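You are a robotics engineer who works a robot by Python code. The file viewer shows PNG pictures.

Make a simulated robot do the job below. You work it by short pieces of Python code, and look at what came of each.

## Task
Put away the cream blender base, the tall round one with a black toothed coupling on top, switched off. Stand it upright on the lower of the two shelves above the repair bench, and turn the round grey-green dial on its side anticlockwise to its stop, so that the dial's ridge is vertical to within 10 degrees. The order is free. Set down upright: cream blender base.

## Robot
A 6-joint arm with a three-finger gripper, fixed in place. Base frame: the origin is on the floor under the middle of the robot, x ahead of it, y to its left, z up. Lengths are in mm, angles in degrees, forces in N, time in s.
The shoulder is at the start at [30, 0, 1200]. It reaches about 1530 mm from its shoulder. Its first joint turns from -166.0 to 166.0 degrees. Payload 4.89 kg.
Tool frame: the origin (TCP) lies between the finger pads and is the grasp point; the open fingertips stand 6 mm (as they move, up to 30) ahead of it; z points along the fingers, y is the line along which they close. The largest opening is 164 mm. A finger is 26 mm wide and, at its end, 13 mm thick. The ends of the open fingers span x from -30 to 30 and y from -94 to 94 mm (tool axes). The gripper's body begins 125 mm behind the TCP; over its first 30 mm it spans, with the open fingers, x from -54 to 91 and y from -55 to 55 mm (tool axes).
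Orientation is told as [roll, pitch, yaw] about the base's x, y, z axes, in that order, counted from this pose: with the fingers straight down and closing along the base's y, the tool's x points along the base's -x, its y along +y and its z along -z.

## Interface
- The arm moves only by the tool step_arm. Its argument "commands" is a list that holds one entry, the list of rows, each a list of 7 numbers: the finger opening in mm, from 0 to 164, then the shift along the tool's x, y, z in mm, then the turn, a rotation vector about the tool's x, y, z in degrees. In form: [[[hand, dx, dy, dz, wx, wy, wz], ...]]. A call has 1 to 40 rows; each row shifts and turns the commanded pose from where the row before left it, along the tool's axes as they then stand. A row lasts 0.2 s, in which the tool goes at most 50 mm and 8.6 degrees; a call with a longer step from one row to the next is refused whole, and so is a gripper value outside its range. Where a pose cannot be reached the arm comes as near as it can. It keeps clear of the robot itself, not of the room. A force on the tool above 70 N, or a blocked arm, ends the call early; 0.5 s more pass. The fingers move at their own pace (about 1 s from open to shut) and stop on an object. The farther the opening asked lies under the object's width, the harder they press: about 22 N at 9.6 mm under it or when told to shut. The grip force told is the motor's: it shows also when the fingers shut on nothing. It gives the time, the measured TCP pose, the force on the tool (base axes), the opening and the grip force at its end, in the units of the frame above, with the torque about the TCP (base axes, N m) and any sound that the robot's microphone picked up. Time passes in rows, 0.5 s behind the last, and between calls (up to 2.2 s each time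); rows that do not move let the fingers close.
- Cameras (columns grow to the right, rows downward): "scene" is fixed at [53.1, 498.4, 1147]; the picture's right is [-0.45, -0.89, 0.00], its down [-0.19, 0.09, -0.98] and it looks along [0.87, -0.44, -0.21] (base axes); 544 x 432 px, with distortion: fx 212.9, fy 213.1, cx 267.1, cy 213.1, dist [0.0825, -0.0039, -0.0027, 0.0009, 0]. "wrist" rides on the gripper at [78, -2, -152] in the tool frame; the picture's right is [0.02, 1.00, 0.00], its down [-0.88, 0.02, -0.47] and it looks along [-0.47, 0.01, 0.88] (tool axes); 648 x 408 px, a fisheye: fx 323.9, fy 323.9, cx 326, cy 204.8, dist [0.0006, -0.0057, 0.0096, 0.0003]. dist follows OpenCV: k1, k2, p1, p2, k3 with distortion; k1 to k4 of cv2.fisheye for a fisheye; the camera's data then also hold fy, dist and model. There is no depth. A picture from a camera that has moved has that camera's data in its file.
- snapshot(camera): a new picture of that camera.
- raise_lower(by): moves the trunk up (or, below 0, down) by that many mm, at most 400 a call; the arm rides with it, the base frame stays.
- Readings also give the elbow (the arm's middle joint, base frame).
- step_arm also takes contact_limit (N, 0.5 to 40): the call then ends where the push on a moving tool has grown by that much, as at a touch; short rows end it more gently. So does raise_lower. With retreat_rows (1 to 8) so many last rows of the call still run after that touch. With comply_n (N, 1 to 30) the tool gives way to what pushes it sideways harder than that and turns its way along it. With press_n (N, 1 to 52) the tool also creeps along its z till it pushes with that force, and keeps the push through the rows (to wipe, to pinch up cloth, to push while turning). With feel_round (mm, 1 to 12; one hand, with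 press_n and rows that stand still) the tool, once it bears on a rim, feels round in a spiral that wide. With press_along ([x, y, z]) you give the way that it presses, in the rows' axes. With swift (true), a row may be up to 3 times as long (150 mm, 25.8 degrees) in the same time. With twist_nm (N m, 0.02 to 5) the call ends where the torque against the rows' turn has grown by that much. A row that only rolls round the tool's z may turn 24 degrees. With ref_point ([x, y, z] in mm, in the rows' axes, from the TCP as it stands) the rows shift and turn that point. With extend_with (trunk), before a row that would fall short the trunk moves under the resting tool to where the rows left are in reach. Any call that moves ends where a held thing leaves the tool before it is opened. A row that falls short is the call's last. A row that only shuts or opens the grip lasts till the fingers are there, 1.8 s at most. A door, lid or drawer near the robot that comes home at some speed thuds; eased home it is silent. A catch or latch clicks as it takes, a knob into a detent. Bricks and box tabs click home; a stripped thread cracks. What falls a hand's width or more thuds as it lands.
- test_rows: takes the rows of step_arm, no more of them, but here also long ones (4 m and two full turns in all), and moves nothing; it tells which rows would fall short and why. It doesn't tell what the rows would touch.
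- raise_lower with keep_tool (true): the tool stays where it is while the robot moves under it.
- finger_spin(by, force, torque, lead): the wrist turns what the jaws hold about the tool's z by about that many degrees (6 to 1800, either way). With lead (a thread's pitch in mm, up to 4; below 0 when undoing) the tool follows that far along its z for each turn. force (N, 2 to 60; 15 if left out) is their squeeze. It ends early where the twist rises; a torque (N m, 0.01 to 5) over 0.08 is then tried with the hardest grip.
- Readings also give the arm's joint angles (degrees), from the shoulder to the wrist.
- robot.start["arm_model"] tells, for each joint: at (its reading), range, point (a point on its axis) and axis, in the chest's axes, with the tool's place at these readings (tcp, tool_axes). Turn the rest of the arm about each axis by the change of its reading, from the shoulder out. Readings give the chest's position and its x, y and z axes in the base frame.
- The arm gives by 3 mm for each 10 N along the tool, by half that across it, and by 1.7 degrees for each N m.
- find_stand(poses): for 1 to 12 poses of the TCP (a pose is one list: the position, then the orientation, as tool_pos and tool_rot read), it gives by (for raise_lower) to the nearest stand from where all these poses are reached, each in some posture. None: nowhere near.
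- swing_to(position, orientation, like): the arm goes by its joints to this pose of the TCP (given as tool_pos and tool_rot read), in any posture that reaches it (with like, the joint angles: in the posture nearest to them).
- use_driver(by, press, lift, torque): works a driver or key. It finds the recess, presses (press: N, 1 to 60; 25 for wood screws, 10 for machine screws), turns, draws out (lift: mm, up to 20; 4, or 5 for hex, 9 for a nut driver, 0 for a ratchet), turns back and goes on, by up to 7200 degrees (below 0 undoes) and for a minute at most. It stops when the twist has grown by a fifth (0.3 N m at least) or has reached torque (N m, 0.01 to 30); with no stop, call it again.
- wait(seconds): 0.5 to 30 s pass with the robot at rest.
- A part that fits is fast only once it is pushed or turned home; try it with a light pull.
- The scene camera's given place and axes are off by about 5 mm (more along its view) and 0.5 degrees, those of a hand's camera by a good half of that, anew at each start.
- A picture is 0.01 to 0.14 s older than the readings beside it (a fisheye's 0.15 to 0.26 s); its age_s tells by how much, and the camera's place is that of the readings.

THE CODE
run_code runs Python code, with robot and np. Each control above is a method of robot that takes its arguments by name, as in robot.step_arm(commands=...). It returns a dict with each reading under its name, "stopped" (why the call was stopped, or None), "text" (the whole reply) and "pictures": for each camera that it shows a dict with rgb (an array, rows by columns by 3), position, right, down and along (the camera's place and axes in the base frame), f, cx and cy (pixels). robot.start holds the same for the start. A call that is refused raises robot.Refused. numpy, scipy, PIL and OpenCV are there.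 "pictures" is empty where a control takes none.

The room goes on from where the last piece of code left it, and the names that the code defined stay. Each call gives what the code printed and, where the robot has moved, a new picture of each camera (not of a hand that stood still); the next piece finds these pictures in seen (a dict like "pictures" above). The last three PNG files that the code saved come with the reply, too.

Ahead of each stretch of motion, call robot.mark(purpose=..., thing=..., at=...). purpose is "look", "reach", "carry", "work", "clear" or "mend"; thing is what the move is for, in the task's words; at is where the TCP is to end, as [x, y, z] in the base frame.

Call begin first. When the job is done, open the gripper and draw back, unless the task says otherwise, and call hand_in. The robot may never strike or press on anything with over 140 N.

Request:
begin()

```text
The code runs in /workdir/runs/start0.
t: 0.0
tool_pos: [534.1, -335.5, 1154.4]
tool_rot: [0.1, 0.0, 0.0]
ft_force: [0.0, 0.0, -1.5]
ft_torque: [0.02, 0.01, -0.01]
gripper_width: 163.5
grasp_force: 0.1
joint angles: [33.7, 7.3, 0.0, 128.1, 0.0, 90.0, -33.7]
elbow: [92.4, -42.0, 1788.1]
trunk travel left (down, up): [-247.0, 143.0]
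chest position: [0.7, -0.4, 1200.7]
chest axes: [[1.0, 0.0004, 0.0], [-0.0004, 1.0, 0.0], [0.0, 0.0, 1.0]]
at 0 s; pictures: scene, wrist
```

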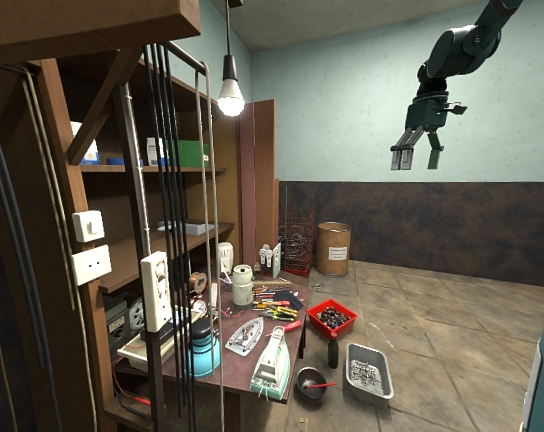

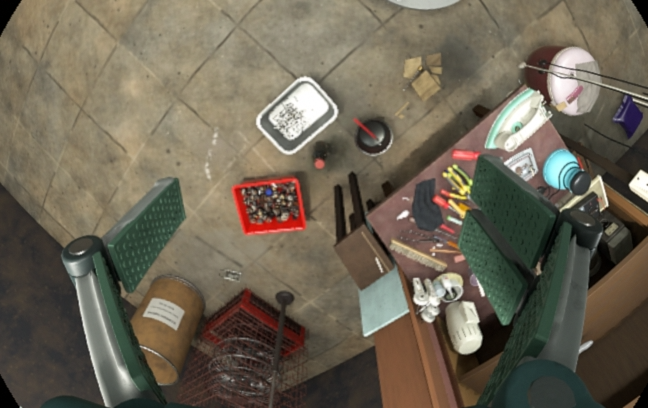

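```python
from PIL import Image
import cv2, json
s=robot.start
print({k:v for k,v in s.items() if k not in('pictures',)})
for k,p in s['pictures'].items():
    print(k,{a:b for a,b in p.items() if a!='rgb'})
def up(p,box,f,name):
    im=Image.fromarray(p['rgb'] if isinstance(p,dict) else p).crop(box)
    im=im.resize((im.width*f,im.height*f),Image.BICUBIC); im.save(name)
up(s['pictures']['scene'],(0,0,544,432),3,'a.png')
up(s['pictures']['scene'],(170,210,330,370),8,'b.png')
up(s['pictures']['wrist'],(330,50,648,408),4,'c.png')
```

```text
{'stopped': None, 'text': 't: 0.0\ntool_pos: [534.1, -335.5, 1154.4]\ntool_rot: [0.1, 0.0, 0.0]\nft_force: [0.0, 0.0, -1.5]\nft_torque: [0.02, 0.01, -0.01]\ngripper_width: 163.5\ngrasp_force: 0.1\njoint angles: [33.7, 7.3, 0.0, 128.1, 0.0, 90.0, -33.7]\nelbow: [92.4, -42.0, 1788.1]\ntrunk travel left (down, up): [-247.0, 143.0]\nchest position: [0.7, -0.4, 1200.7]\nchest axes: [[1.0, 0.0004, 0.0], [-0.0004, 1.0, 0.0], [0.0, 0.0, 1.0]]', 't': 0.0, 'tool_pos': [534.1, -335.5, 1154.4], 'tool_rot': [0.1, 0.0, 0.0], 'ft_force': [0.0, 0.0, -1.5], 'ft_torque': [0.02, 0.01, -0.01], 'gripper_width': 163.5, 'grasp_force': 0.1, 'joint angles': [33.7, 7.3, 0.0, 128.1, 0.0, 90.0, -33.7], 'elbow': [92.4, -42.0, 1788.1], 'trunk travel left (down, up)': [-247.0, 143.0], 'chest position': [0.7, -0.4, 1200.7], 'chest axes': [[1.0, 0.0004, 0.0], [-0.0004, 1.0, 0.0], [0.0, 0.0, 1.0]], 'arm_model': {'at': [33.71, 7.26, 0.0, 128.09, 0.0, 90.0, -33.73], 'range': [[-164.0, 164.0], [-52.0, 84.0], [0.0, 0.0], [28.0, 167.0], [-164.0, 164.0], [-115.0, 115.0], [-172.0, 172.0]], 'point': [[30.0, 0.0, -178.0], [30.0, 0.0, 0.0], [48.7, -12.5, 176.4], [92.3, -41.6, 588.0], [450.6, -280.6, 250.5], [533.8, -336.1, 250.5], [533.8, -336.1, 185.5]], 'axis': [[0.0, 0.0, -1.0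], [0.0, 0.0, 0.0], [0.0, 0.0, 0.0], [0.0, 0.0, 0.0], [0.8318, -0.555, 0.0], [0.555, 0.8318, -0.0001], [0.0, -0.0001, -1.0]], 'slides': [False, False, False, False, False, False, False], 'tcp': [533.8, -336.2, -46.5], 'tool_axes': [[-1.0, -0.0003, 0.0], [-0.0004, 1.0, -0.0001], [0.0, -0.0001, -1.0]]}}
scene {'position': array([  53.1,  498.4, 1147. ]), 'right': array([-0.4481, -0.894 ,  0.    ]), 'down': array([-0.1877,  0.0941, -0.9777]), 'along': array([ 0.8741, -0.4381, -0.21  ]), 'f': 212.9, 'cx': 267.1, 'cy': 213.1, 'fy': 213.1, 'dist': array([ 0.0825, -0.0039, -0.0027,  0.0009,  0.    ]), 'model': 'radial', 'age_s': 0.072}
wrist {'position': array([ 456.9, -339.5, 1305.1]), 'right': array([-2.130e-02,  9.998e-01,  2.000e-04]), 'down': array([0.8815, 0.0187, 0.4718]), 'along': array([ 0.4717,  0.0103, -0.8817]), 'f': 323.9, 'cx': 326.0, 'cy': 204.8, 'fy': 323.9, 'dist': array([ 0.0006, -0.0057,  0.0096,  0.0003]), 'model': 'fisheye', 'age_s': 0.186}
at 0 s; pictures: a.png, b.png, c.png
```

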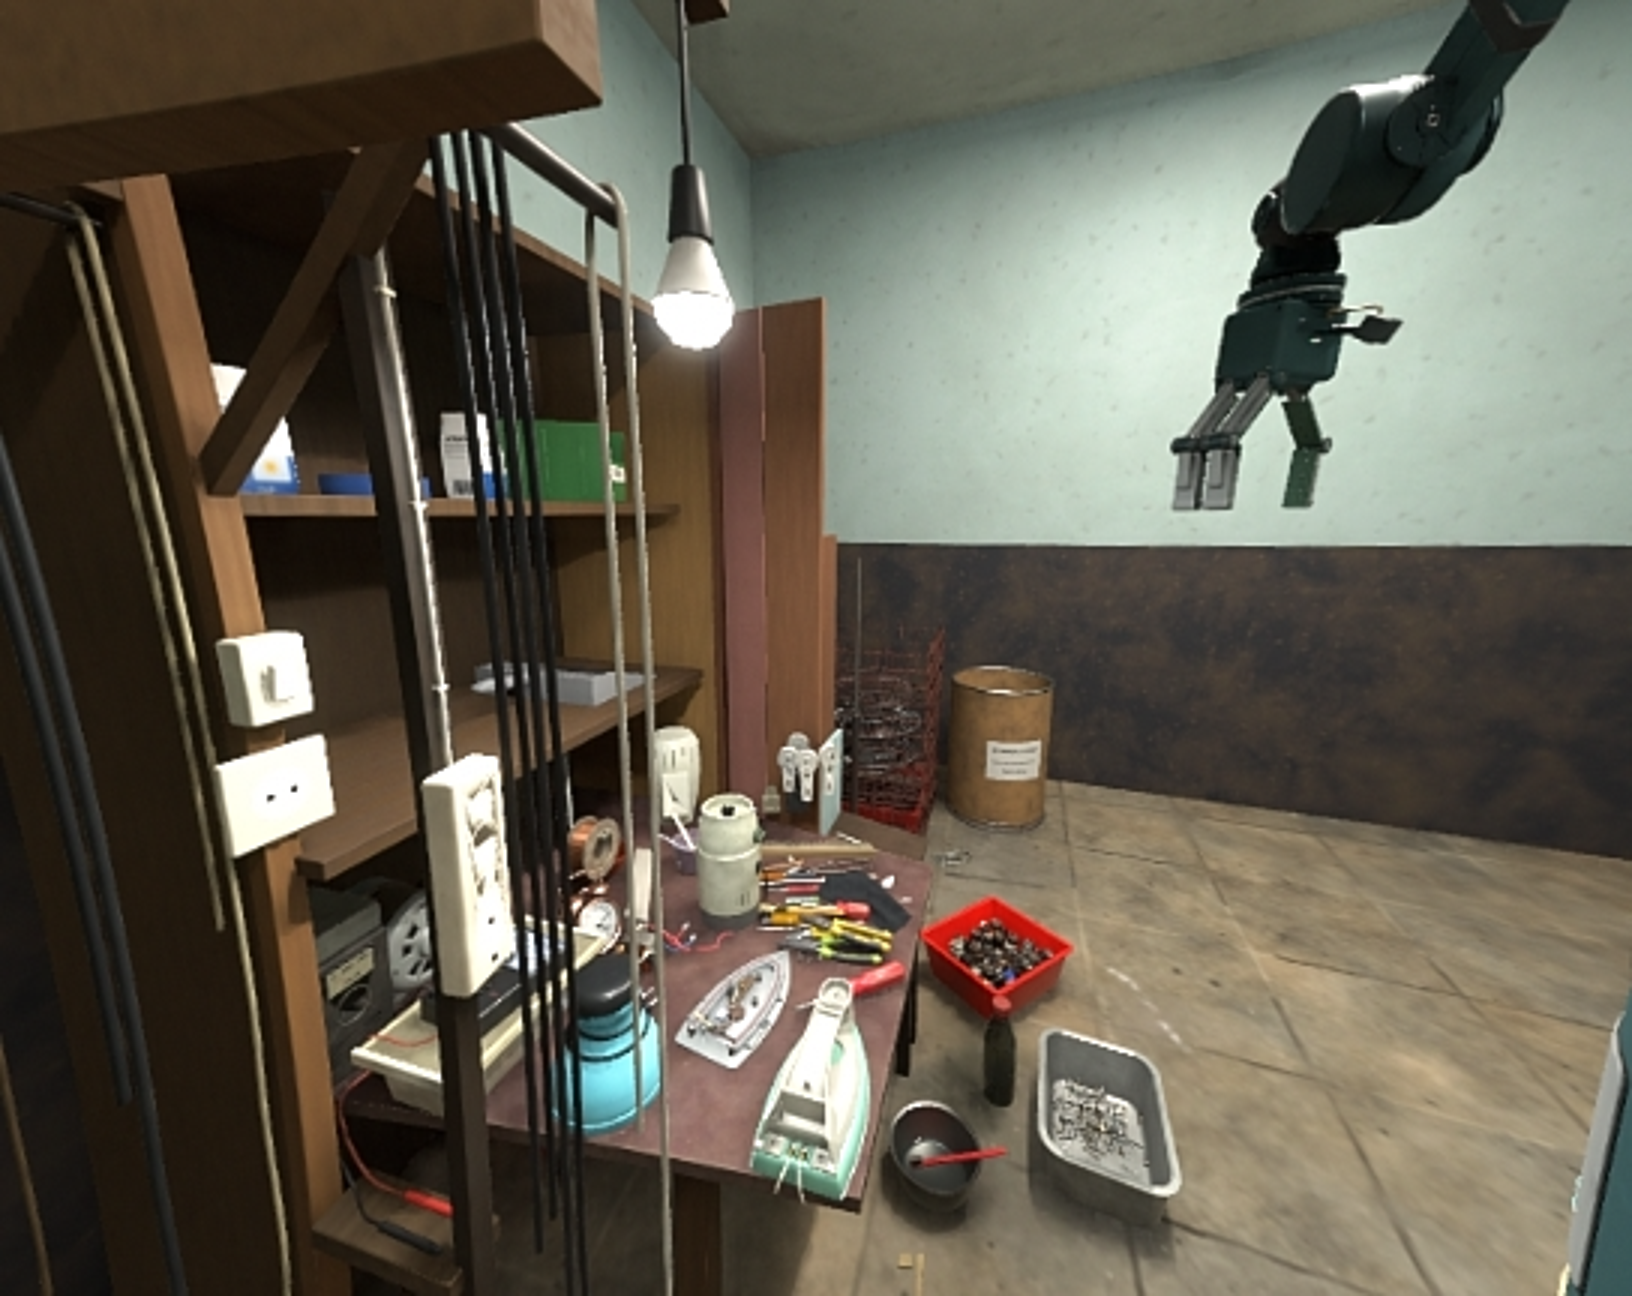

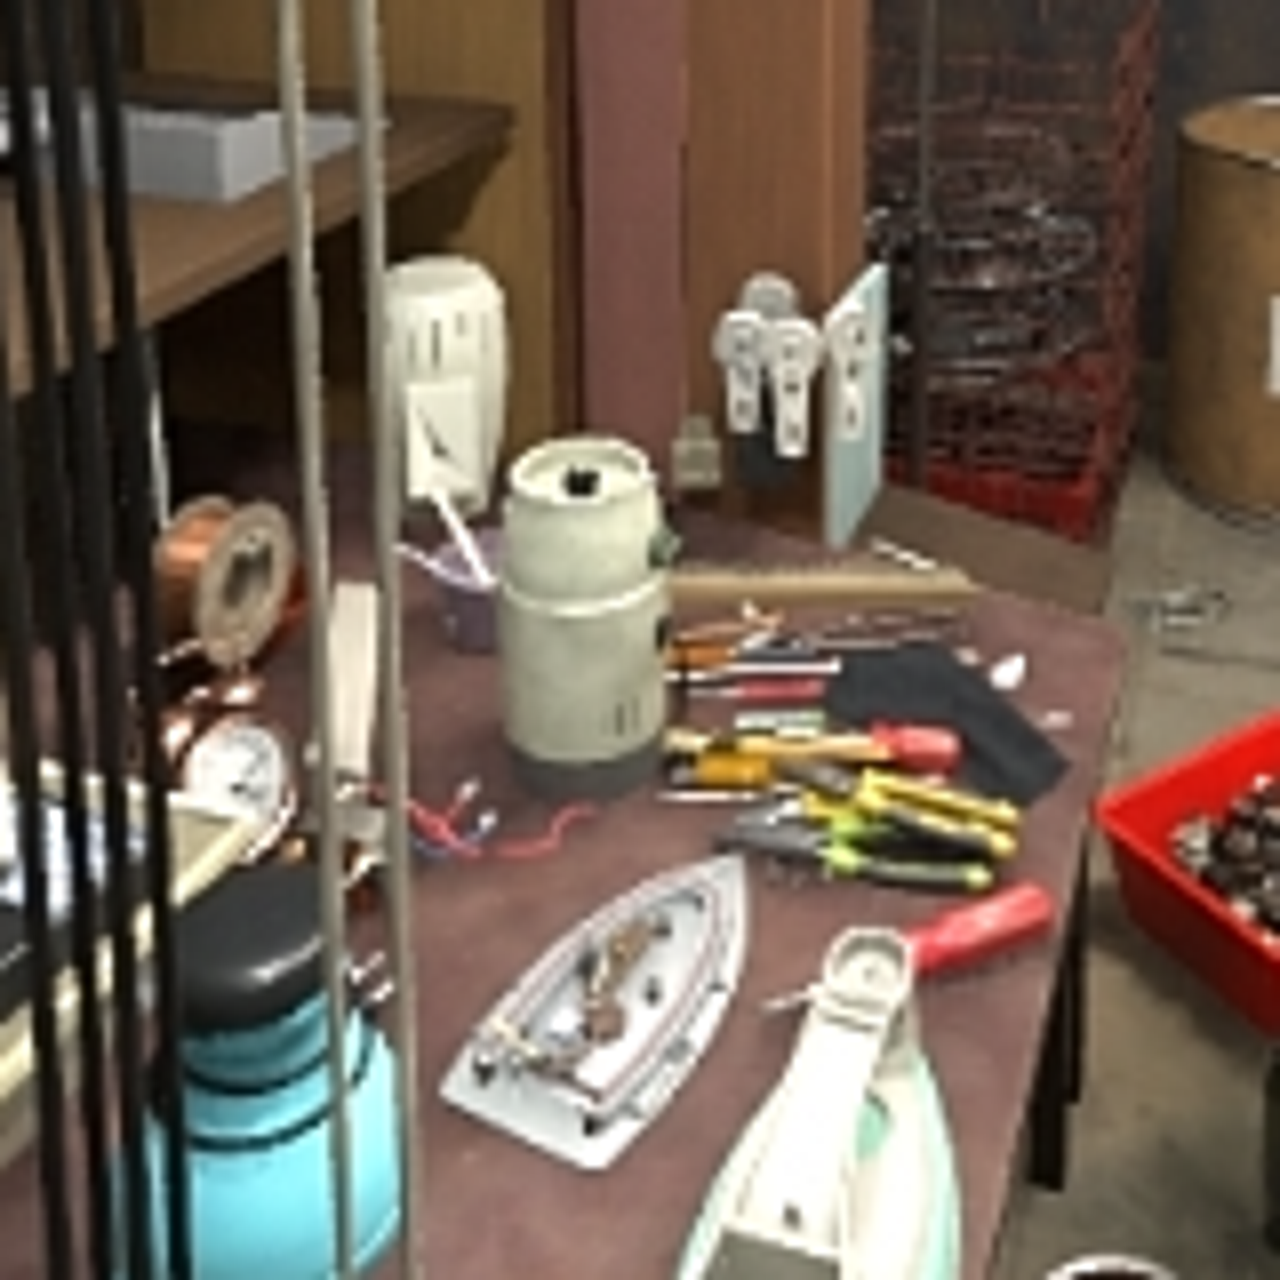

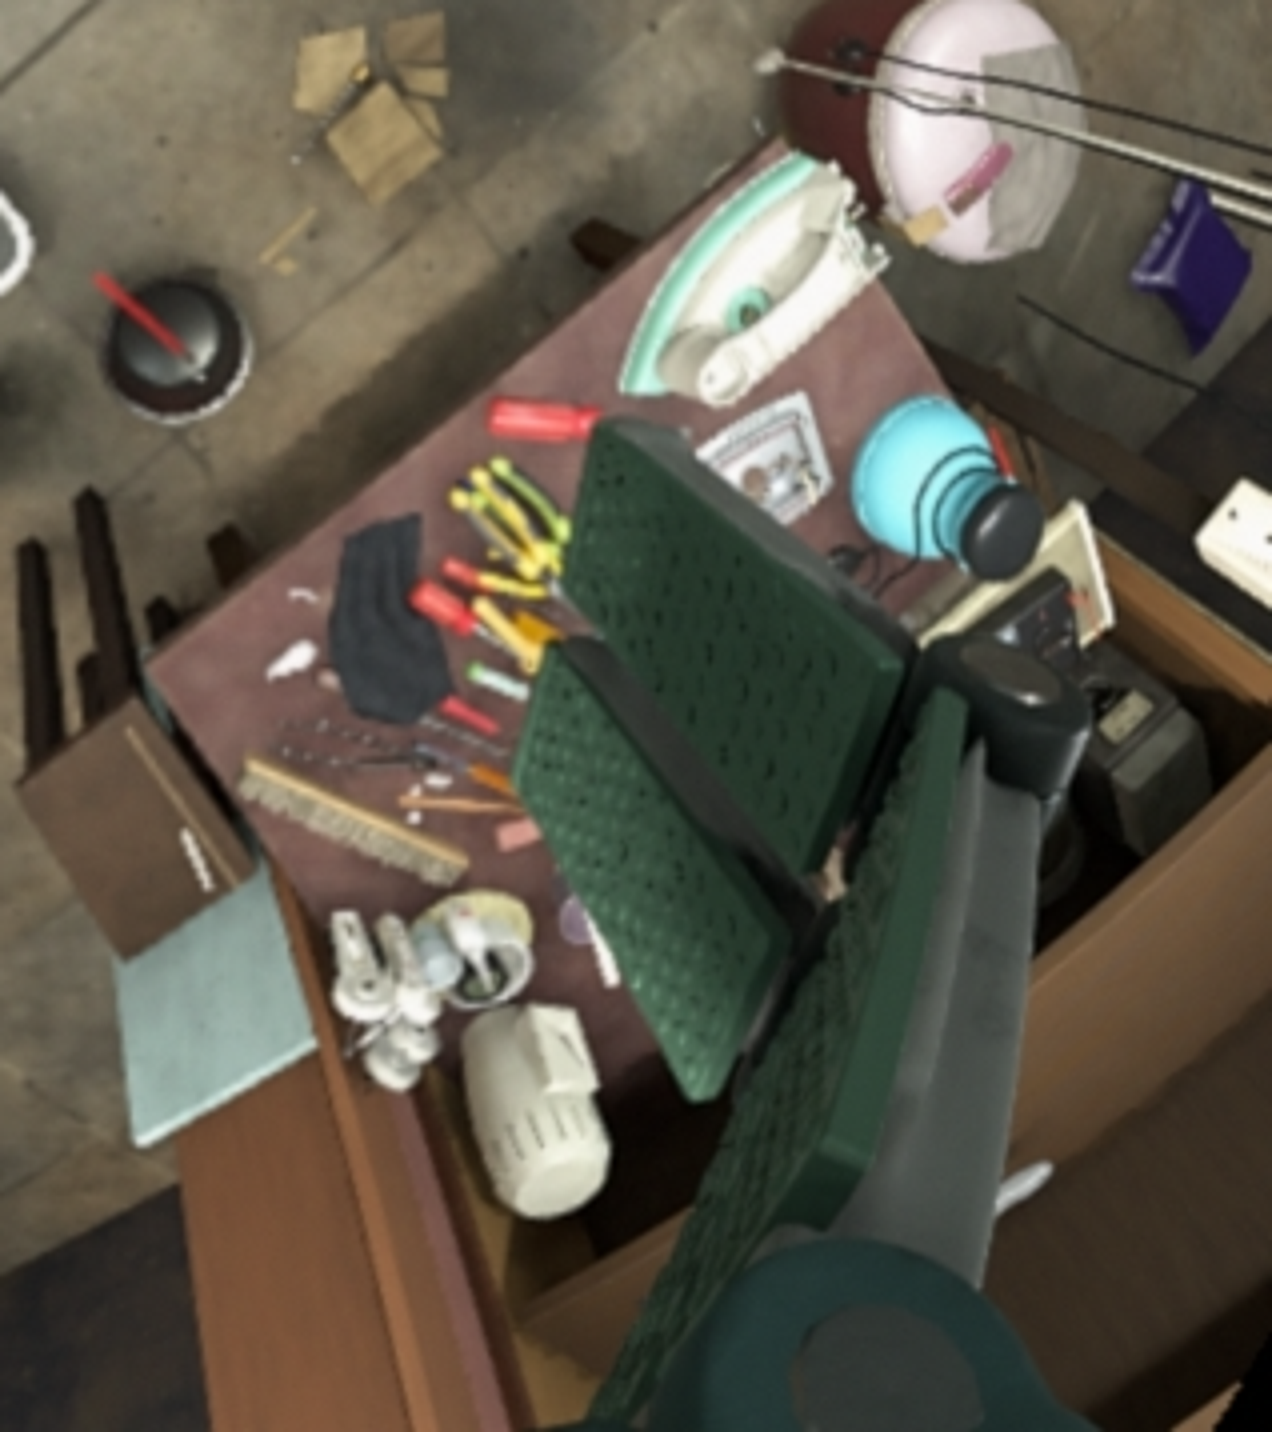

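```python
from scipy.spatial.transform import Rotation as Rot
def K(p): return np.array([[p['f'],0,p['cx']],[0,p['fy'],p['cy']],[0,0,1.]])
def Rc(p): return np.array([p['right'],p['down'],p['along']]).T
def ray(p,uv):
    pt=np.array([[uv]],float)
    if p['model']=='fisheye':
        n=cv2.fisheye.undistortPoints(pt,K(p),np.array(p['dist'],float))[0,0]
    else:
        n=cv2.undistortPointsIter(pt,K(p),np.array(p['dist'],float),None,None,(3,100,1e-10))[0,0]
    d=Rc(p)@np.array([n[0],n[1],1]); return np.array(p['position'],float),d/np.linalg.norm(d)
def proj(p,X):
    X=np.atleast_2d(np.array(X,float)); c=(X-p['position'])@Rc(p)
    if p['model']=='fisheye':
        r=np.hypot(c[:,0],c[:,1]); th=np.arctan2(r,c[:,2]); k=p['dist']
        td=th*(1+k[0]*th**2+k[1]*th**4+k[2]*th**6+k[3]*th**8)
        return np.c_[p['cx']+p['f']*td*c[:,0]/r,p['cy']+p['fy']*td*c[:,1]/r]
    return cv2.projectPoints(c.reshape(-1,1,3),np.zeros(3),np.zeros(3),K(p),np.array(p['dist'],float))[0][:,0]
def tri(*obs):
    A=np.zeros((3,3));b=np.zeros(3);rs=[]
    for p,uv in obs:
        o,d=ray(p,uv);M=np.eye(3)-np.outer(d,d);A+=M;b+=M@o;rs.append((o,M))
    X=np.linalg.solve(A,b)
    return X.round(1),[round(float(np.linalg.norm(M@(X-o))),1) for o,M in rs]
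def onz(p,uv,z):
    o,d=ray(p,uv);return (o+d*(z-o[2])/d[2]).round(1)
def avg(cam,n=6):
    ps=[robot.snapshot(camera=cam)['pictures'][cam] for i in range(n)]
    p=dict(ps[-1]);p['rgb']=np.mean([q['rgb'].astype(float) for q in ps],0).round().astype(np.uint8);return p
S0=avg('scene');W0=avg('wrist')
print(W0['position'],W0['along'])
# pixel conv from upscaled
def U(box,f,x,y): return (box[0]+(x+.5)/f-.5,box[1]+(y+.5)/f-.5)
a=lambda x,y:U((0,0),3,x,y); b=lambda x,y:U((170,210),8,x,y); c=lambda x,y:U((330,50),4,x,y)
print('bench corner far',tri((S0,b(1120,635)),(W0,c(148,667))))
print('bench corner near',tri((S0,a(861,1207)),(W0,c(785,140))))
print('red handle end',tri((S0,b(1045,905)),(W0,c(495,417))))
print('blue knob',tri((S0,b(255,925)),(W0,c(1005,530))))
print('white scrap',tri((S0,b(1008,672)),(W0,c(293,658))))
print('brush end',tri((S0,b(972,585)),(W0,c(250,768))))
print('other motor top',tri((S0,b(440,275)),(W0,c(560,1175))))
print('shelf corner',tri((S0,a(702,671)),(W0,c(525,1310))))
print('sole corner',tri((S0,b(597,1168)),(W0,c(803,393))))
up(S0,(0,100,300,432),5,'a.png')
up(W0,(400,150,648,408),5,'c.png')
up(S0,(222,255,270,315),20,'b.png')
```

```text
[ 456.9 -339.5 1305.1] [ 0.4717  0.0103 -0.8817]
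bench corner far (array([ 935.2, -209.5,  472. ]), [4.0, 4.0])
bench corner near (array([494.1, 220.9, 483.8]), [6.9, 6.9])
red handle end (array([715.9,  13.9, 498.8]), [6.1, 6.1])
blue knob (array([730.9, 409.7, 619.9]), [1.8, 1.8])
white scrap (array([ 918.6, -102.8,  483.1]), [4.6, 4.6])
brush end (array([1005.5, -128.3,  497. ]), [7.1, 7.1])
other motor top (array([1315.1,  167.8,  677.5]), [3.7, 3.7])
shelf corner (array([1326.5,  100.8,  801.4]), [4.3, 4.3])
sole corner (array([681.5, 278.9, 488.8]), [4.7, 4.7])
at 0 s; pictures: a.png, c.png, b.png
```

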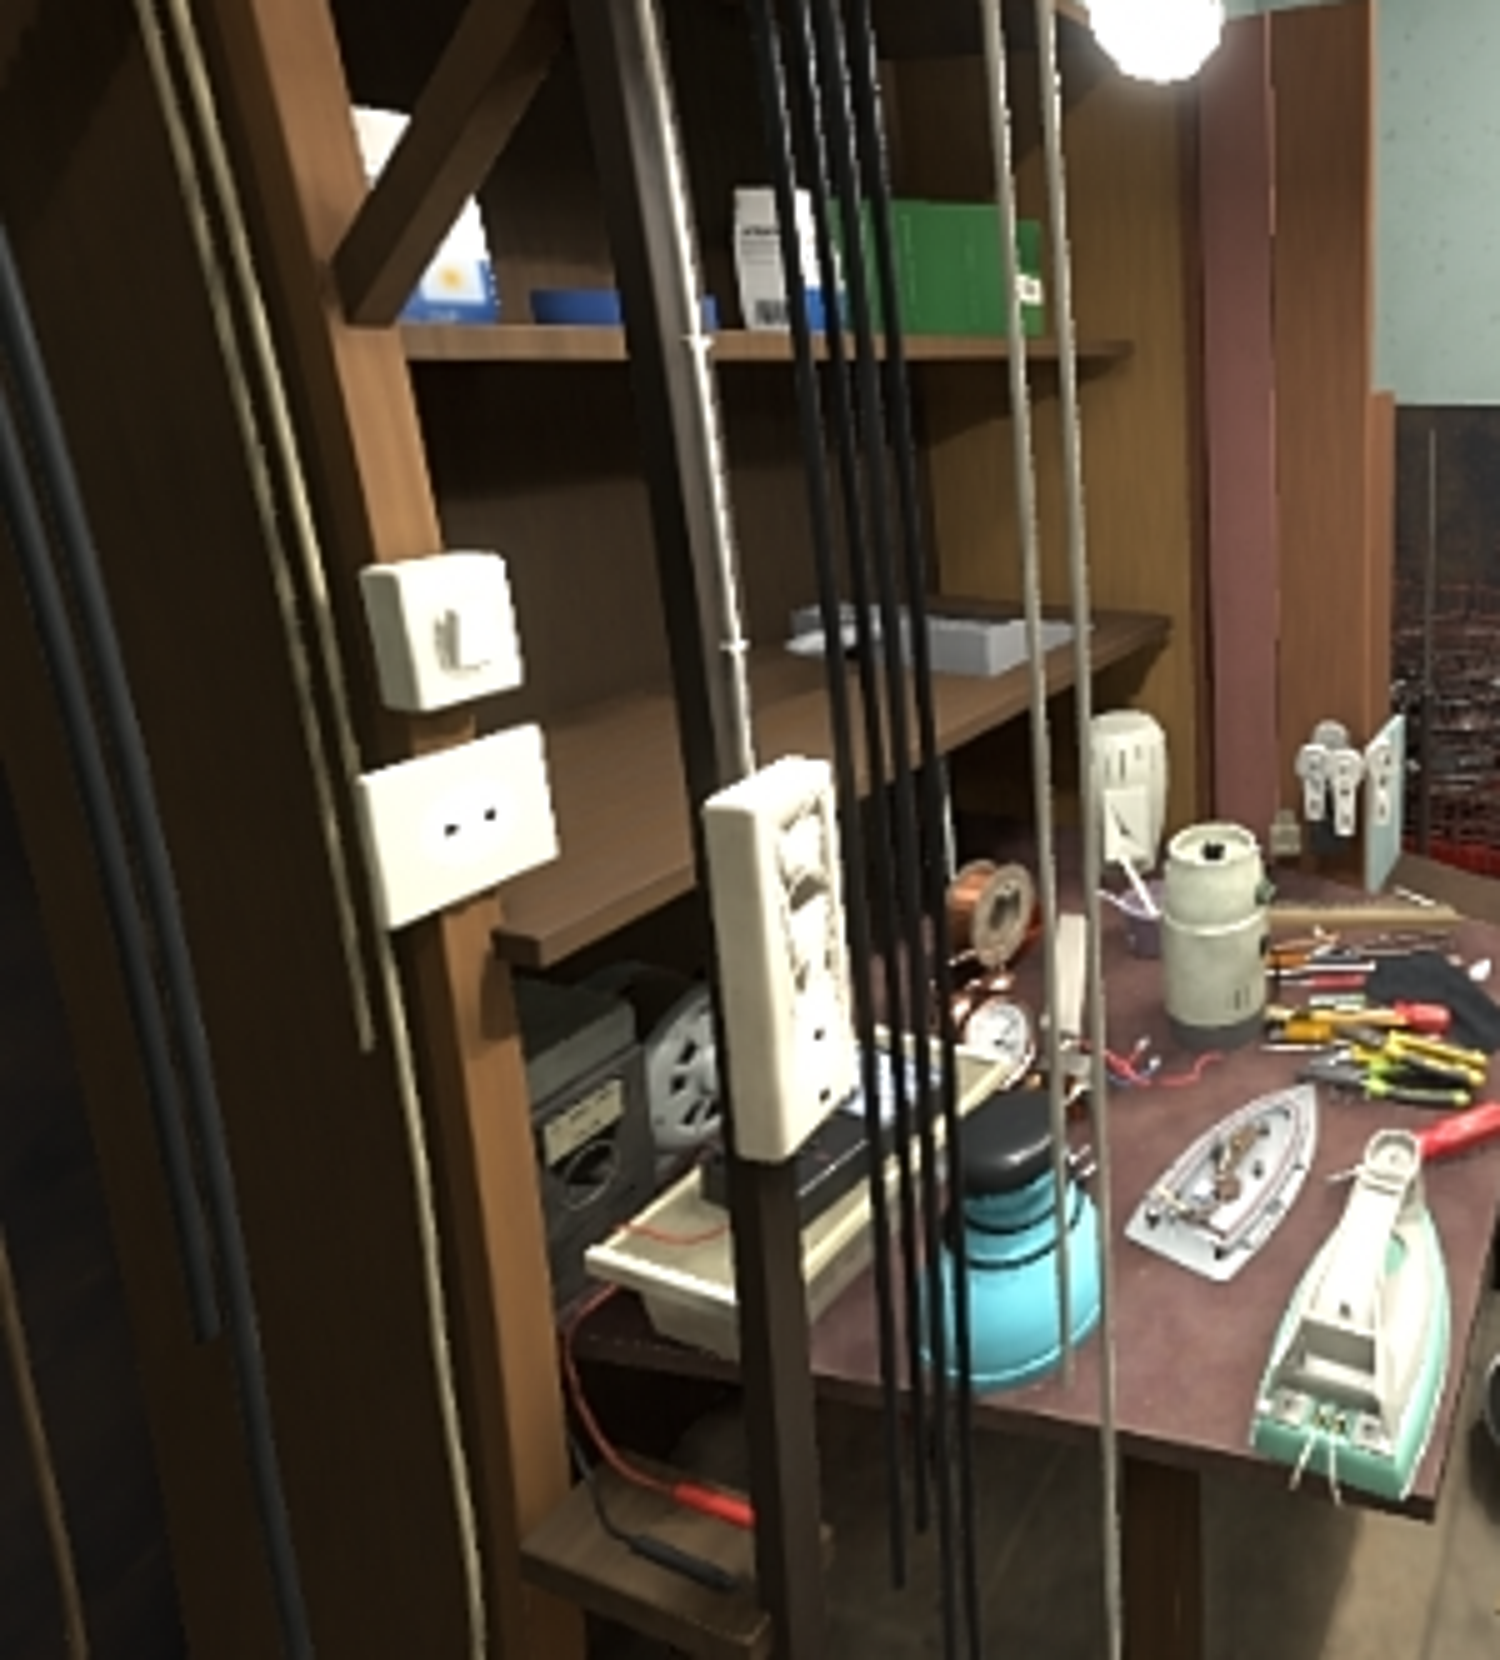

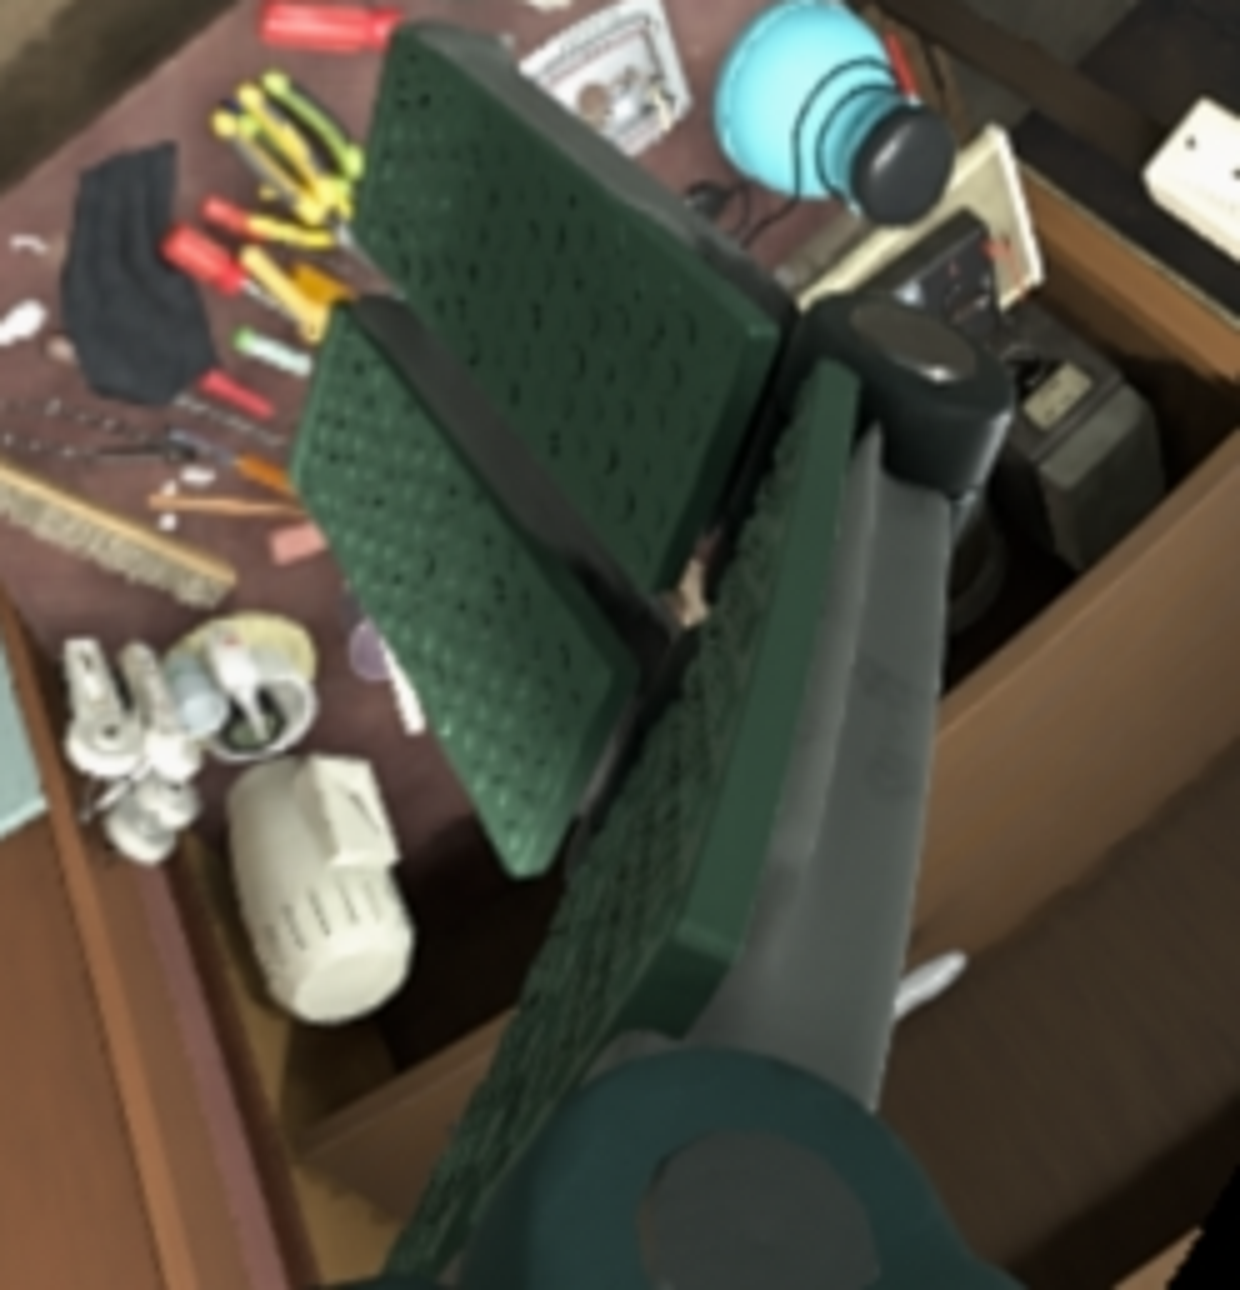

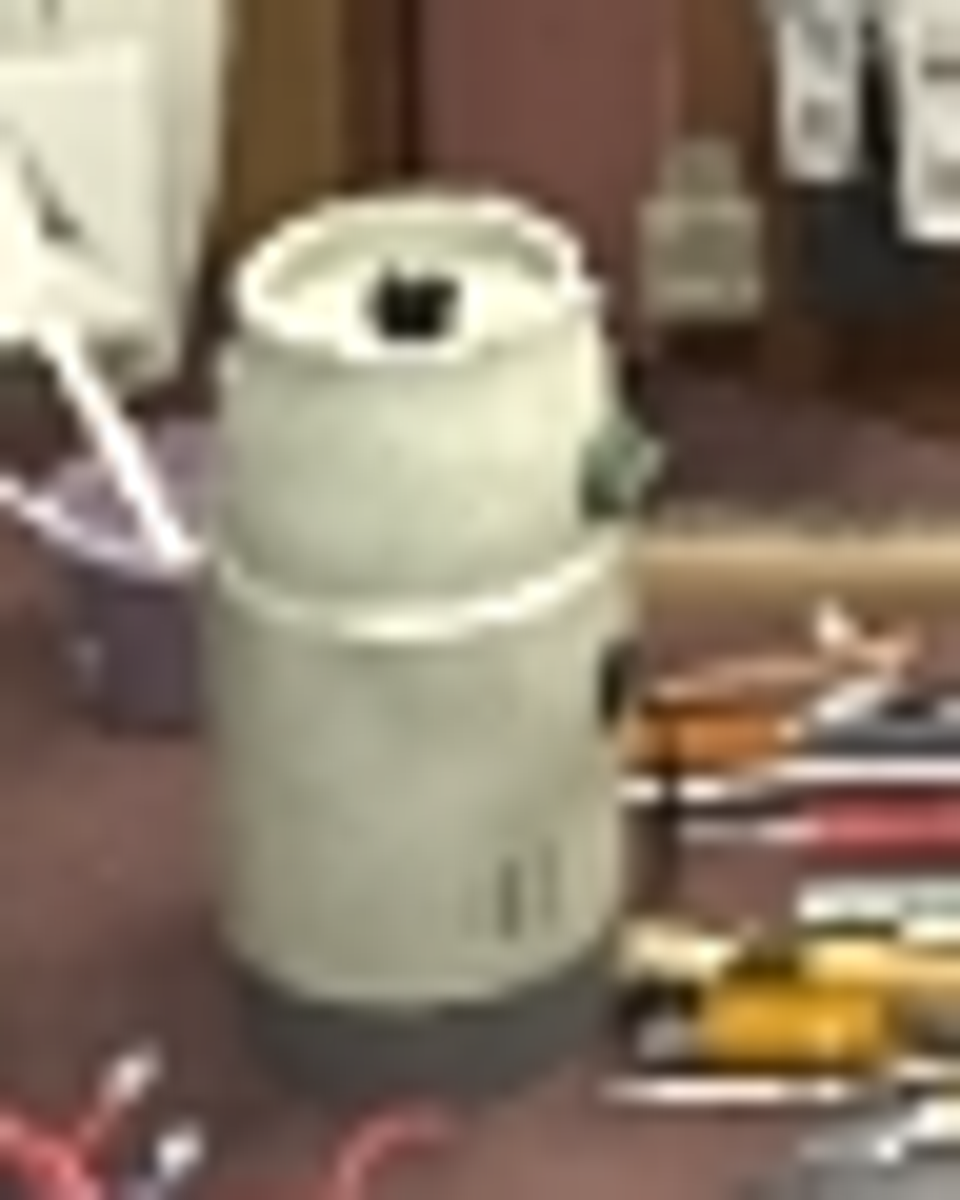

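```python
a5=lambda x,y:U((0,100),5,x,y); b20=lambda x,y:U((222,255),20,x,y); c5=lambda x,y:U((400,150),5,x,y)
for z in (470,480,490):
    f=onz(S0,b20(425,1105),z); print(z,'front foot',f)
    d=f[:2]-S0['position'][:2];d/=np.linalg.norm(d)
    cen=f[:2]+d*50
    o,r=ray(S0,b20(410,275)); t=((cen-o[:2])@d)/(r[:2]@d); print(' centre',cen,'top',o+r*t)
    o,r1=ray(S0,b20(212,600));o,r2=ray(S0,b20(632,570)); t=((cen-o[:2])@d)/(r1[:2]@d); t2=((cen-o[:2])@d)/(r2[:2]@d);print(' w',o+r1*t,o+r2*t2,np.linalg.norm((r1*t-r2*t2)[:2]))
    o,r=ray(S0,b20(630,465)); t=((cen-o[:2])@d-20)/(r[:2]@d); print(' dial',o+r*t)
print('shelf near corner',onz(S0,a5(540,940),801),onz(S0,a5(497,932),801),'edge',onz(S0,a5(690,860),801),onz(S0,a5(1000,712),801),onz(S0,a5(1168,622),801))
print('wrist edge',onz(W0,c5(305,1140),801),onz(W0,c5(490,1040),801),onz(W0,c5(950,725),801),onz(W0,c5(1235,460),801))
print('wrist back',onz(W0,c5(915,985),801),onz(W0,c5(1235,740),801))
print('scene back',onz(S0,a5(560,725),801),onz(S0,a5(940,598),801))
print('box',onz(S0,a5(993,677),801),onz(S0,a5(790,650),801),onz(S0,a5(1080,640),801))
print('socket',tri((S0,a5(822,1097)),(W0,c5(1192,142))))
print('cable end',tri((S0,a5(897,1585)),(W0,c(850,50))))
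for k in ('point','axis'): print(s['arm_model'][k])
```

```text
470 front foot [931.8 189.9 470. ]
 centre [978.97690846 173.33680863] top [978.75949988 172.71756416 659.95884229]
 w [995.43502541 220.21443381 577.05029045] [960.9837799  122.08701263 576.90605745] 103.99941877180801
 dial [942.53540638 129.91538148 616.45441254]
480 front foot [918.9 194.4 480. ]
 centre [966.07641419 177.83540088] top [965.87157996 177.25202759 666.7398967 ]
 w [982.31635523 224.08718033 584.98481698] [948.34188979 127.32700869 584.84436975] 102.55142669670019
 dial [929.8927602  135.15310939 623.99571357]
490 front foot [905.9 199.  490. ]
 centre [953.07702692 182.43714604] top [952.86344505 181.82878726 673.58420294]
 w [969.07212353 227.99699371 592.99528651] [935.58536    132.61452229 592.85466856] 101.0899559118185
 dial [917.13538848 140.438367   631.60544804]
shelf near corner [781.1 648.7 801. ] [803.6 671.4 801. ] edge [852.1 582.5 801. ] [1055.   352.4  801. ] [1298.4  110.9  801. ]
wrist edge [1338.3  106.   801. ] [1248.3  205.4  801. ] [1012.7  456.5  801. ] [831.1 627.7 801. ]
wrist back [1299.1  624.5  801. ] [1093.9  870.9  801. ]
scene back [1200.9  699.9  801. ] [1556.5  345.9  801. ]
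box [1168.   340.5  801. ] [1371.8  522.9  801. ] [1266.5  227.6  801. ]
socket (array([652.2, 516.4, 741.9]), [5.1, 5.1])
cable end (array([492.2, 413.9, 460.4]), [121.6, 121.6])
[[30.0, 0.0, -178.0], [30.0, 0.0, 0.0], [48.7, -12.5, 176.4], [92.3, -41.6, 588.0], [450.6, -280.6, 250.5], [533.8, -336.1, 250.5], [533.8, -336.1, 185.5]]
[[0.0, 0.0, -1.0], [0.0, 0.0, 0.0], [0.0, 0.0, 0.0], [0.0, 0.0, 0.0], [0.8318, -0.555, 0.0], [0.555, 0.8318, -0.0001], [0.0, -0.0001, -1.0]]
at 0 s; pictures: none, as the robot has not moved
```

```python
nv=np.array([np.cos(np.radians(45)),np.sin(np.radians(45)),0]);uv_=np.array([nv[1],-nv[0],0]);ez=np.array([0,0,1.])
def B(X): X=np.array(X,float);return np.array([X@uv_,X@nv,X[2]]).round(1)
def Wd(u,n,z): return u*uv_+n*nv+z*ez
def onplane(p,uv,nrm,dd):
    o,d=ray(p,uv);return o+d*(dd-o@nrm)/(d@nrm)
print('corner',B([1326,101,801]),'cam',B(S0['position']),'blender',B([966,178,480]),'socket',B([652,516,742]),B([494,221,480]),B([935,-209,480]))
for nm,q in dict(up_top=(1132,341),up_bot=(1132,356),sh1=(1100,375),sh2=(940,440),lo_top=(1170,620),lo_bot=(1170,636),sh3=(1160,660),sh4=(1130,705),top=(1085,10)).items():
    print(nm,B(onplane(S0,a5(*q),uv_,866)))
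o,d=ray(S0,a(694,310))
for t in (400,500,600,700,800,900,1000): 
    d1=ray(S0,a(655,310))[1];d2=ray(S0,a(733,310))[1]
    print(t,(o+d*t).round(),B(o+d*t),np.linalg.norm(d1-d2)*t)
# cords: vertical lines -> intersect azimuths
def vline(p1,q1,p2,q2):
    o1,d1=ray(p1,q1);o2,d2=ray(p2,q2);t=np.linalg.solve(np.c_[d1[:2],-d2[:2]],(o2-o1)[:2]);return (o1+d1*t[0]).round(),(o2+d2*t[1]).round()
print('beige',vline(S0,a(657,900),W0,c(1000,125)))
print('black',vline(S0,a(560,900),W0,c(1100,115)))
G=lambda u,n,z:list(Wd(u,n,z))
for t in (20,25,30,35):
    print(t,robot.find_stand(poses=[[966,178,565,0,-90+t,45],G(440,1100,886)+[0,-90+t,45],G(440,1030,945)+[0,-89.9,45]])['text'])
```

```text
corner [ 866.2 1009.   801. ] cam [-314.9  390.  1147. ] blender [557.2 808.9 480. ] socket [ 96.2 825.9 742. ] [193.  505.6 480. ] [808.9 513.4 480. ]
up_top [ 866.  1044.6 1141.9]
up_bot [ 866.  1045.6 1124.3]
sh1 [ 866.  1090.9 1101. ]
sh2 [ 866.  1332.3 1012.9]
lo_top [ 866.  1007.4  796. ]
lo_bot [ 866.  1008.2  774.8]
sh3 [ 866.  1023.7  741.3]
sh4 [ 866.  1069.9  675.3]
top [ 866.  1083.  1501.4]
400 [ 422.  379. 1247.] [  30.1  566.3 1246.7] 41.477809076861725
500 [ 514.  349. 1272.] [ 116.3  610.3 1271.6] 51.847261346077154
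600 [ 606.  320. 1296.] [ 202.5  654.4 1296.5] 62.21671361529258
700 [ 698.  290. 1321.] [ 288.8  698.5 1321.4] 72.586165884508
800 [ 790.  260. 1346.] [ 375.   742.6 1346.3] 82.95561815372345
900 [ 882.  230. 1371.] [ 461.2  786.6 1371.2] 93.32507042293888
1000 [ 975.  200. 1396.] [ 547.5  830.7 1396.2] 103.69452269215431
beige (array([450., 410., 881.]), array([450., 410., 512.]))
black (array([421., 472., 919.]), array([421., 472., 559.]))
20 by: None
25 by: None
30 by: None
35 by: -200.0
at 0 s; pictures: scene, wrist
```

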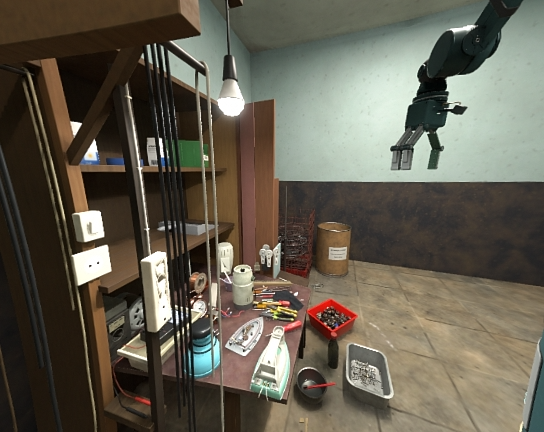

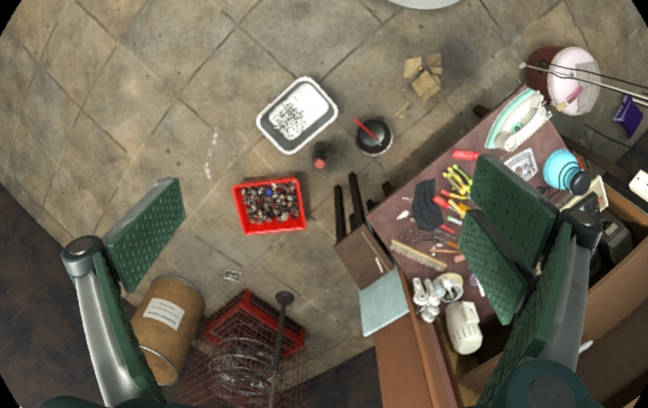

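```python
R0=np.diag([-1.,1,-1])
def RR(rpy): return Rot.from_euler('xyz',rpy,degrees=True).as_matrix()@R0
def TR(tilt,az,roll=0): return RR([0,-90+tilt,az])@Rot.from_euler('z',roll,degrees=True).as_matrix()
def rpy(R): return Rot.from_matrix(R@R0.T).as_euler('xyz',degrees=True)
L1=np.linalg.norm([62.3,41.6,588]);L2=np.linalg.norm([358.3,239,337.5])
def ik(p,R,zs):
    w=np.array(p)-297*R[:,2];dx=w[:2]-[30,0];az=np.arctan2(dx[1],dx[0]);r=np.hypot(*dx)-100;z=w[2]-zs
    D=np.hypot(r,z);q2=np.arctan2(r,z)-np.arccos((L1**2+D*D-L2**2)/(2*L1*D))
    e=np.array([L1*np.sin(q2),L1*np.cos(q2)]);q3=np.arctan2(r-e[0],z-e[1])%(2*np.pi)
    Rl=Rot.from_euler('z',-az).as_matrix()@R@R0.T   # = Rx(q4) Ry(q5-90) Rz(-q6)
    e4=Rot.from_matrix(Rl).as_euler('XYZ',degrees=True)
    return np.round([-np.degrees(az),np.degrees(q2),np.degrees(q3),e4[0],e4[1]+90,-e4[2]],1)
print(ik(s['tool_pos'],RR(s['tool_rot']),1200.7))
for t in (28,30,32,35,38):
    R=TR(t,45);g=np.array([966,178,565.])
    print(t,[list(ik(g-R[:,2]*k,R,957)) for k in (0,150)])
print(ik(Wd(470,1085,886),TR(35,45),957),ik(Wd(470,1000,945),TR(0,45),957),ik(Wd(470,930,945),TR(0,45,60),957))
last=s
def pose(r=None):
    r=r or last;return np.array(r['tool_pos'],float),RR(r['tool_rot'])
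def rows_from(poses,start):
    p0,Ra=start;out=[]
    for p,R,g in poses:
        out.append([float(g)]+list(map(float,Ra.T@(p-p0)))+list(map(float,Rot.from_matrix(Ra.T@R).as_rotvec(degrees=True))));p0,Ra=p,R
    return out
def path(ctrl,R1,g,n,start=None,g0=None,ease=True):
    # Bezier through control points, eased
    p0,Ra=start or pose();P=[p0]+[np.array(c_,float) for c_ in ctrl];rv=Rot.from_matrix(Ra.T@R1).as_rotvec();out=[]
    for i in range(1,n+1):
        t=i/n
        if ease:t=0.5-0.5*np.cos(np.pi*t)
        Q=list(P)
        while len(Q)>1:Q=[Q[j]*(1-t)+Q[j+1]*t for j in range(len(Q)-1)]
        out.append((Q[0],Ra@Rot.from_rotvec(rv*t).as_matrix(),g if g0 is None else g0+(g-g0)*t))
    return out
def go(poses,start=None,**kw):
    global last
    rows=rows_from(poses,start or pose())
    last=robot.step_arm(commands=[rows],**kw);print(last['text']);return last
```

```text
[ 3.370e+01  7.300e+00  1.281e+02  1.000e-01  9.010e+01 -3.370e+01]
28 [[np.float64(0.6), np.float64(61.9), np.float64(166.5), np.float64(53.3), np.float64(51.8), np.float64(-65.3)], [np.float64(8.7), np.float64(52.9), np.float64(170.4), np.float64(56.6), np.float64(58.5), np.float64(-71.0)]]
30 [[np.float64(0.3), np.float64(61.1), np.float64(165.7), np.float64(50.9), np.float64(52.5), np.float64(-63.7)], [np.float64(8.2), np.float64(51.6), np.float64(168.9), np.float64(54.2), np.float64(58.8), np.float64(-69.5)]]
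32 [[np.float64(0.0), np.float64(60.3), np.float64(164.9), np.float64(48.5), np.float64(53.2), np.float64(-62.1)], [np.float64(7.7), np.float64(50.2), np.float64(167.5), np.float64(51.8), np.float64(59.1), np.float64(-68.0)]]
35 [[np.float64(-0.4), np.float64(59.2), np.float64(163.6), np.float64(45.1), np.float64(54.3), np.float64(-59.8)], [np.float64(6.8), np.float64(48.4), np.float64(165.3), np.float64(48.3), np.float64(59.6), np.float64(-65.7)]]
38 [[np.float64(-0.9), np.float64(58.2), np.float64(162.3), np.float64(41.7), np.float64(55.5), np.float64(-57.5)], [np.float64(5.9), np.float64(46.7), np.float64(163.1), np.float64(44.8), np.float64(60.2), np.float64(-63.4)]]
[-16.3  42.8 127.8  34.4  44.1 -43.6] [-11.6  42.7 144.9  90.   33.4 -90. ] [ -8.7  39.5 149.   90.   36.3 -30. ]
at 0 s; pictures: none, as the robot has not moved
```

```python
np.set_printoptions(suppress=True,precision=2)
Rg=TR(35,45);P1=Wd(580,490,820)
robot.mark(purpose='reach',thing='cream blender base',at=[966,178,565])
last=robot.raise_lower(by=-240);print(last['text'])
ps=path([P1],Rg,164,14)
print([ik(p,R,960) for p,R,g in ps[::3]])
print(robot.test_rows(commands=[rows_from(ps,pose())])['text'])
```

```text
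t: 3.4
tool_pos: [533.7, -335.4, 914.7]
tool_rot: [0.1, 0.0, 0.0]
ft_force: [0.3, -0.8, -0.9]
ft_torque: [0.03, 0.03, -0.02]
gripper_width: 163.5
grasp_force: 0.1
joint angles: [33.7, 7.2, 0.0, 128.0, 0.0, 90.0, -33.8]
elbow: [90.0, -38.1, 1552.1]
trunk travel left (down, up): [-7.0, 383.0]
chest position: [0.5, 0.5, 961.3]
chest axes: [[1.0, 0.0, 0.0], [0.0, 1.0, 0.0], [0.0, 0.0, 1.0]]
[array([ 33.6,   7.1, 128.1,   0.7,  89.7, -34.1]), array([ 31.9,   7. , 131.1,   9.1,  84.5, -40.1]), array([ 29. ,  10.7, 139. ,  25.2,  77.3, -53. ]), array([ 25.6,  19.8, 149.2,  42.4,  73.2, -67.6]), array([ 23.2,  26.8, 154.7,  52.2,  72.2, -76.3])]
every row is in reach
at 3 s; pictures: scene, wrist
```

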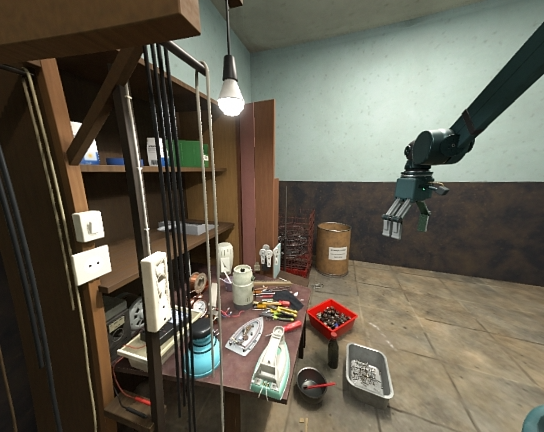

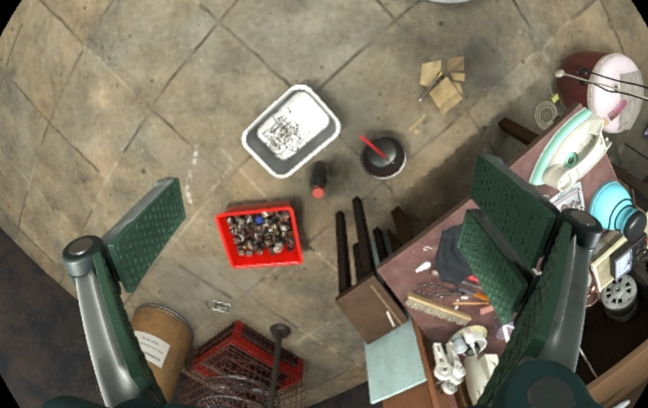

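```python
W1=avg('wrist',3)
go(ps)
W2=avg('wrist');print(W2['position'],W2['along'])
def upr(p,box,f,name):
    # picture turned by 180 deg; box in turned coordinates
    up(np.ascontiguousarray(p['rgb'][::-1,::-1]),box,f,name)
def Ur(box,f,x,y):
    u,v=U(box,f,x,y);return (647-u,407-v)
upr(W2,(0,0,648,408),3,'a.png')
```

```text
t: 6.7
tool_pos: [755.9, -64.9, 817.1]
tool_rot: [-0.2, -54.9, 44.9]
ft_force: [0.0, 0.5, 0.2]
ft_torque: [0.02, 0.01, 0.01]
gripper_width: 163.8
grasp_force: 0.1
joint angles: [23.0, 27.5, 0.0, 155.4, 52.9, 72.1, -77.0]
elbow: [282.5, -106.7, 1486.6]
joints allow a turn about the tool's z of: [250.0, -90.0]
trunk travel left (down, up): [-7.0, 383.0]
chest position: [0.6, 0.4, 961.3]
chest axes: [[1.0, 0.0, -0.0001], [0.0, 1.0, 0.0001], [0.0001, -0.0001, 1.0]]
[ 638.3 -184.3  842.6] [ 0.7   0.71 -0.12]
at 7 s; pictures: scene, wrist, a.png
```

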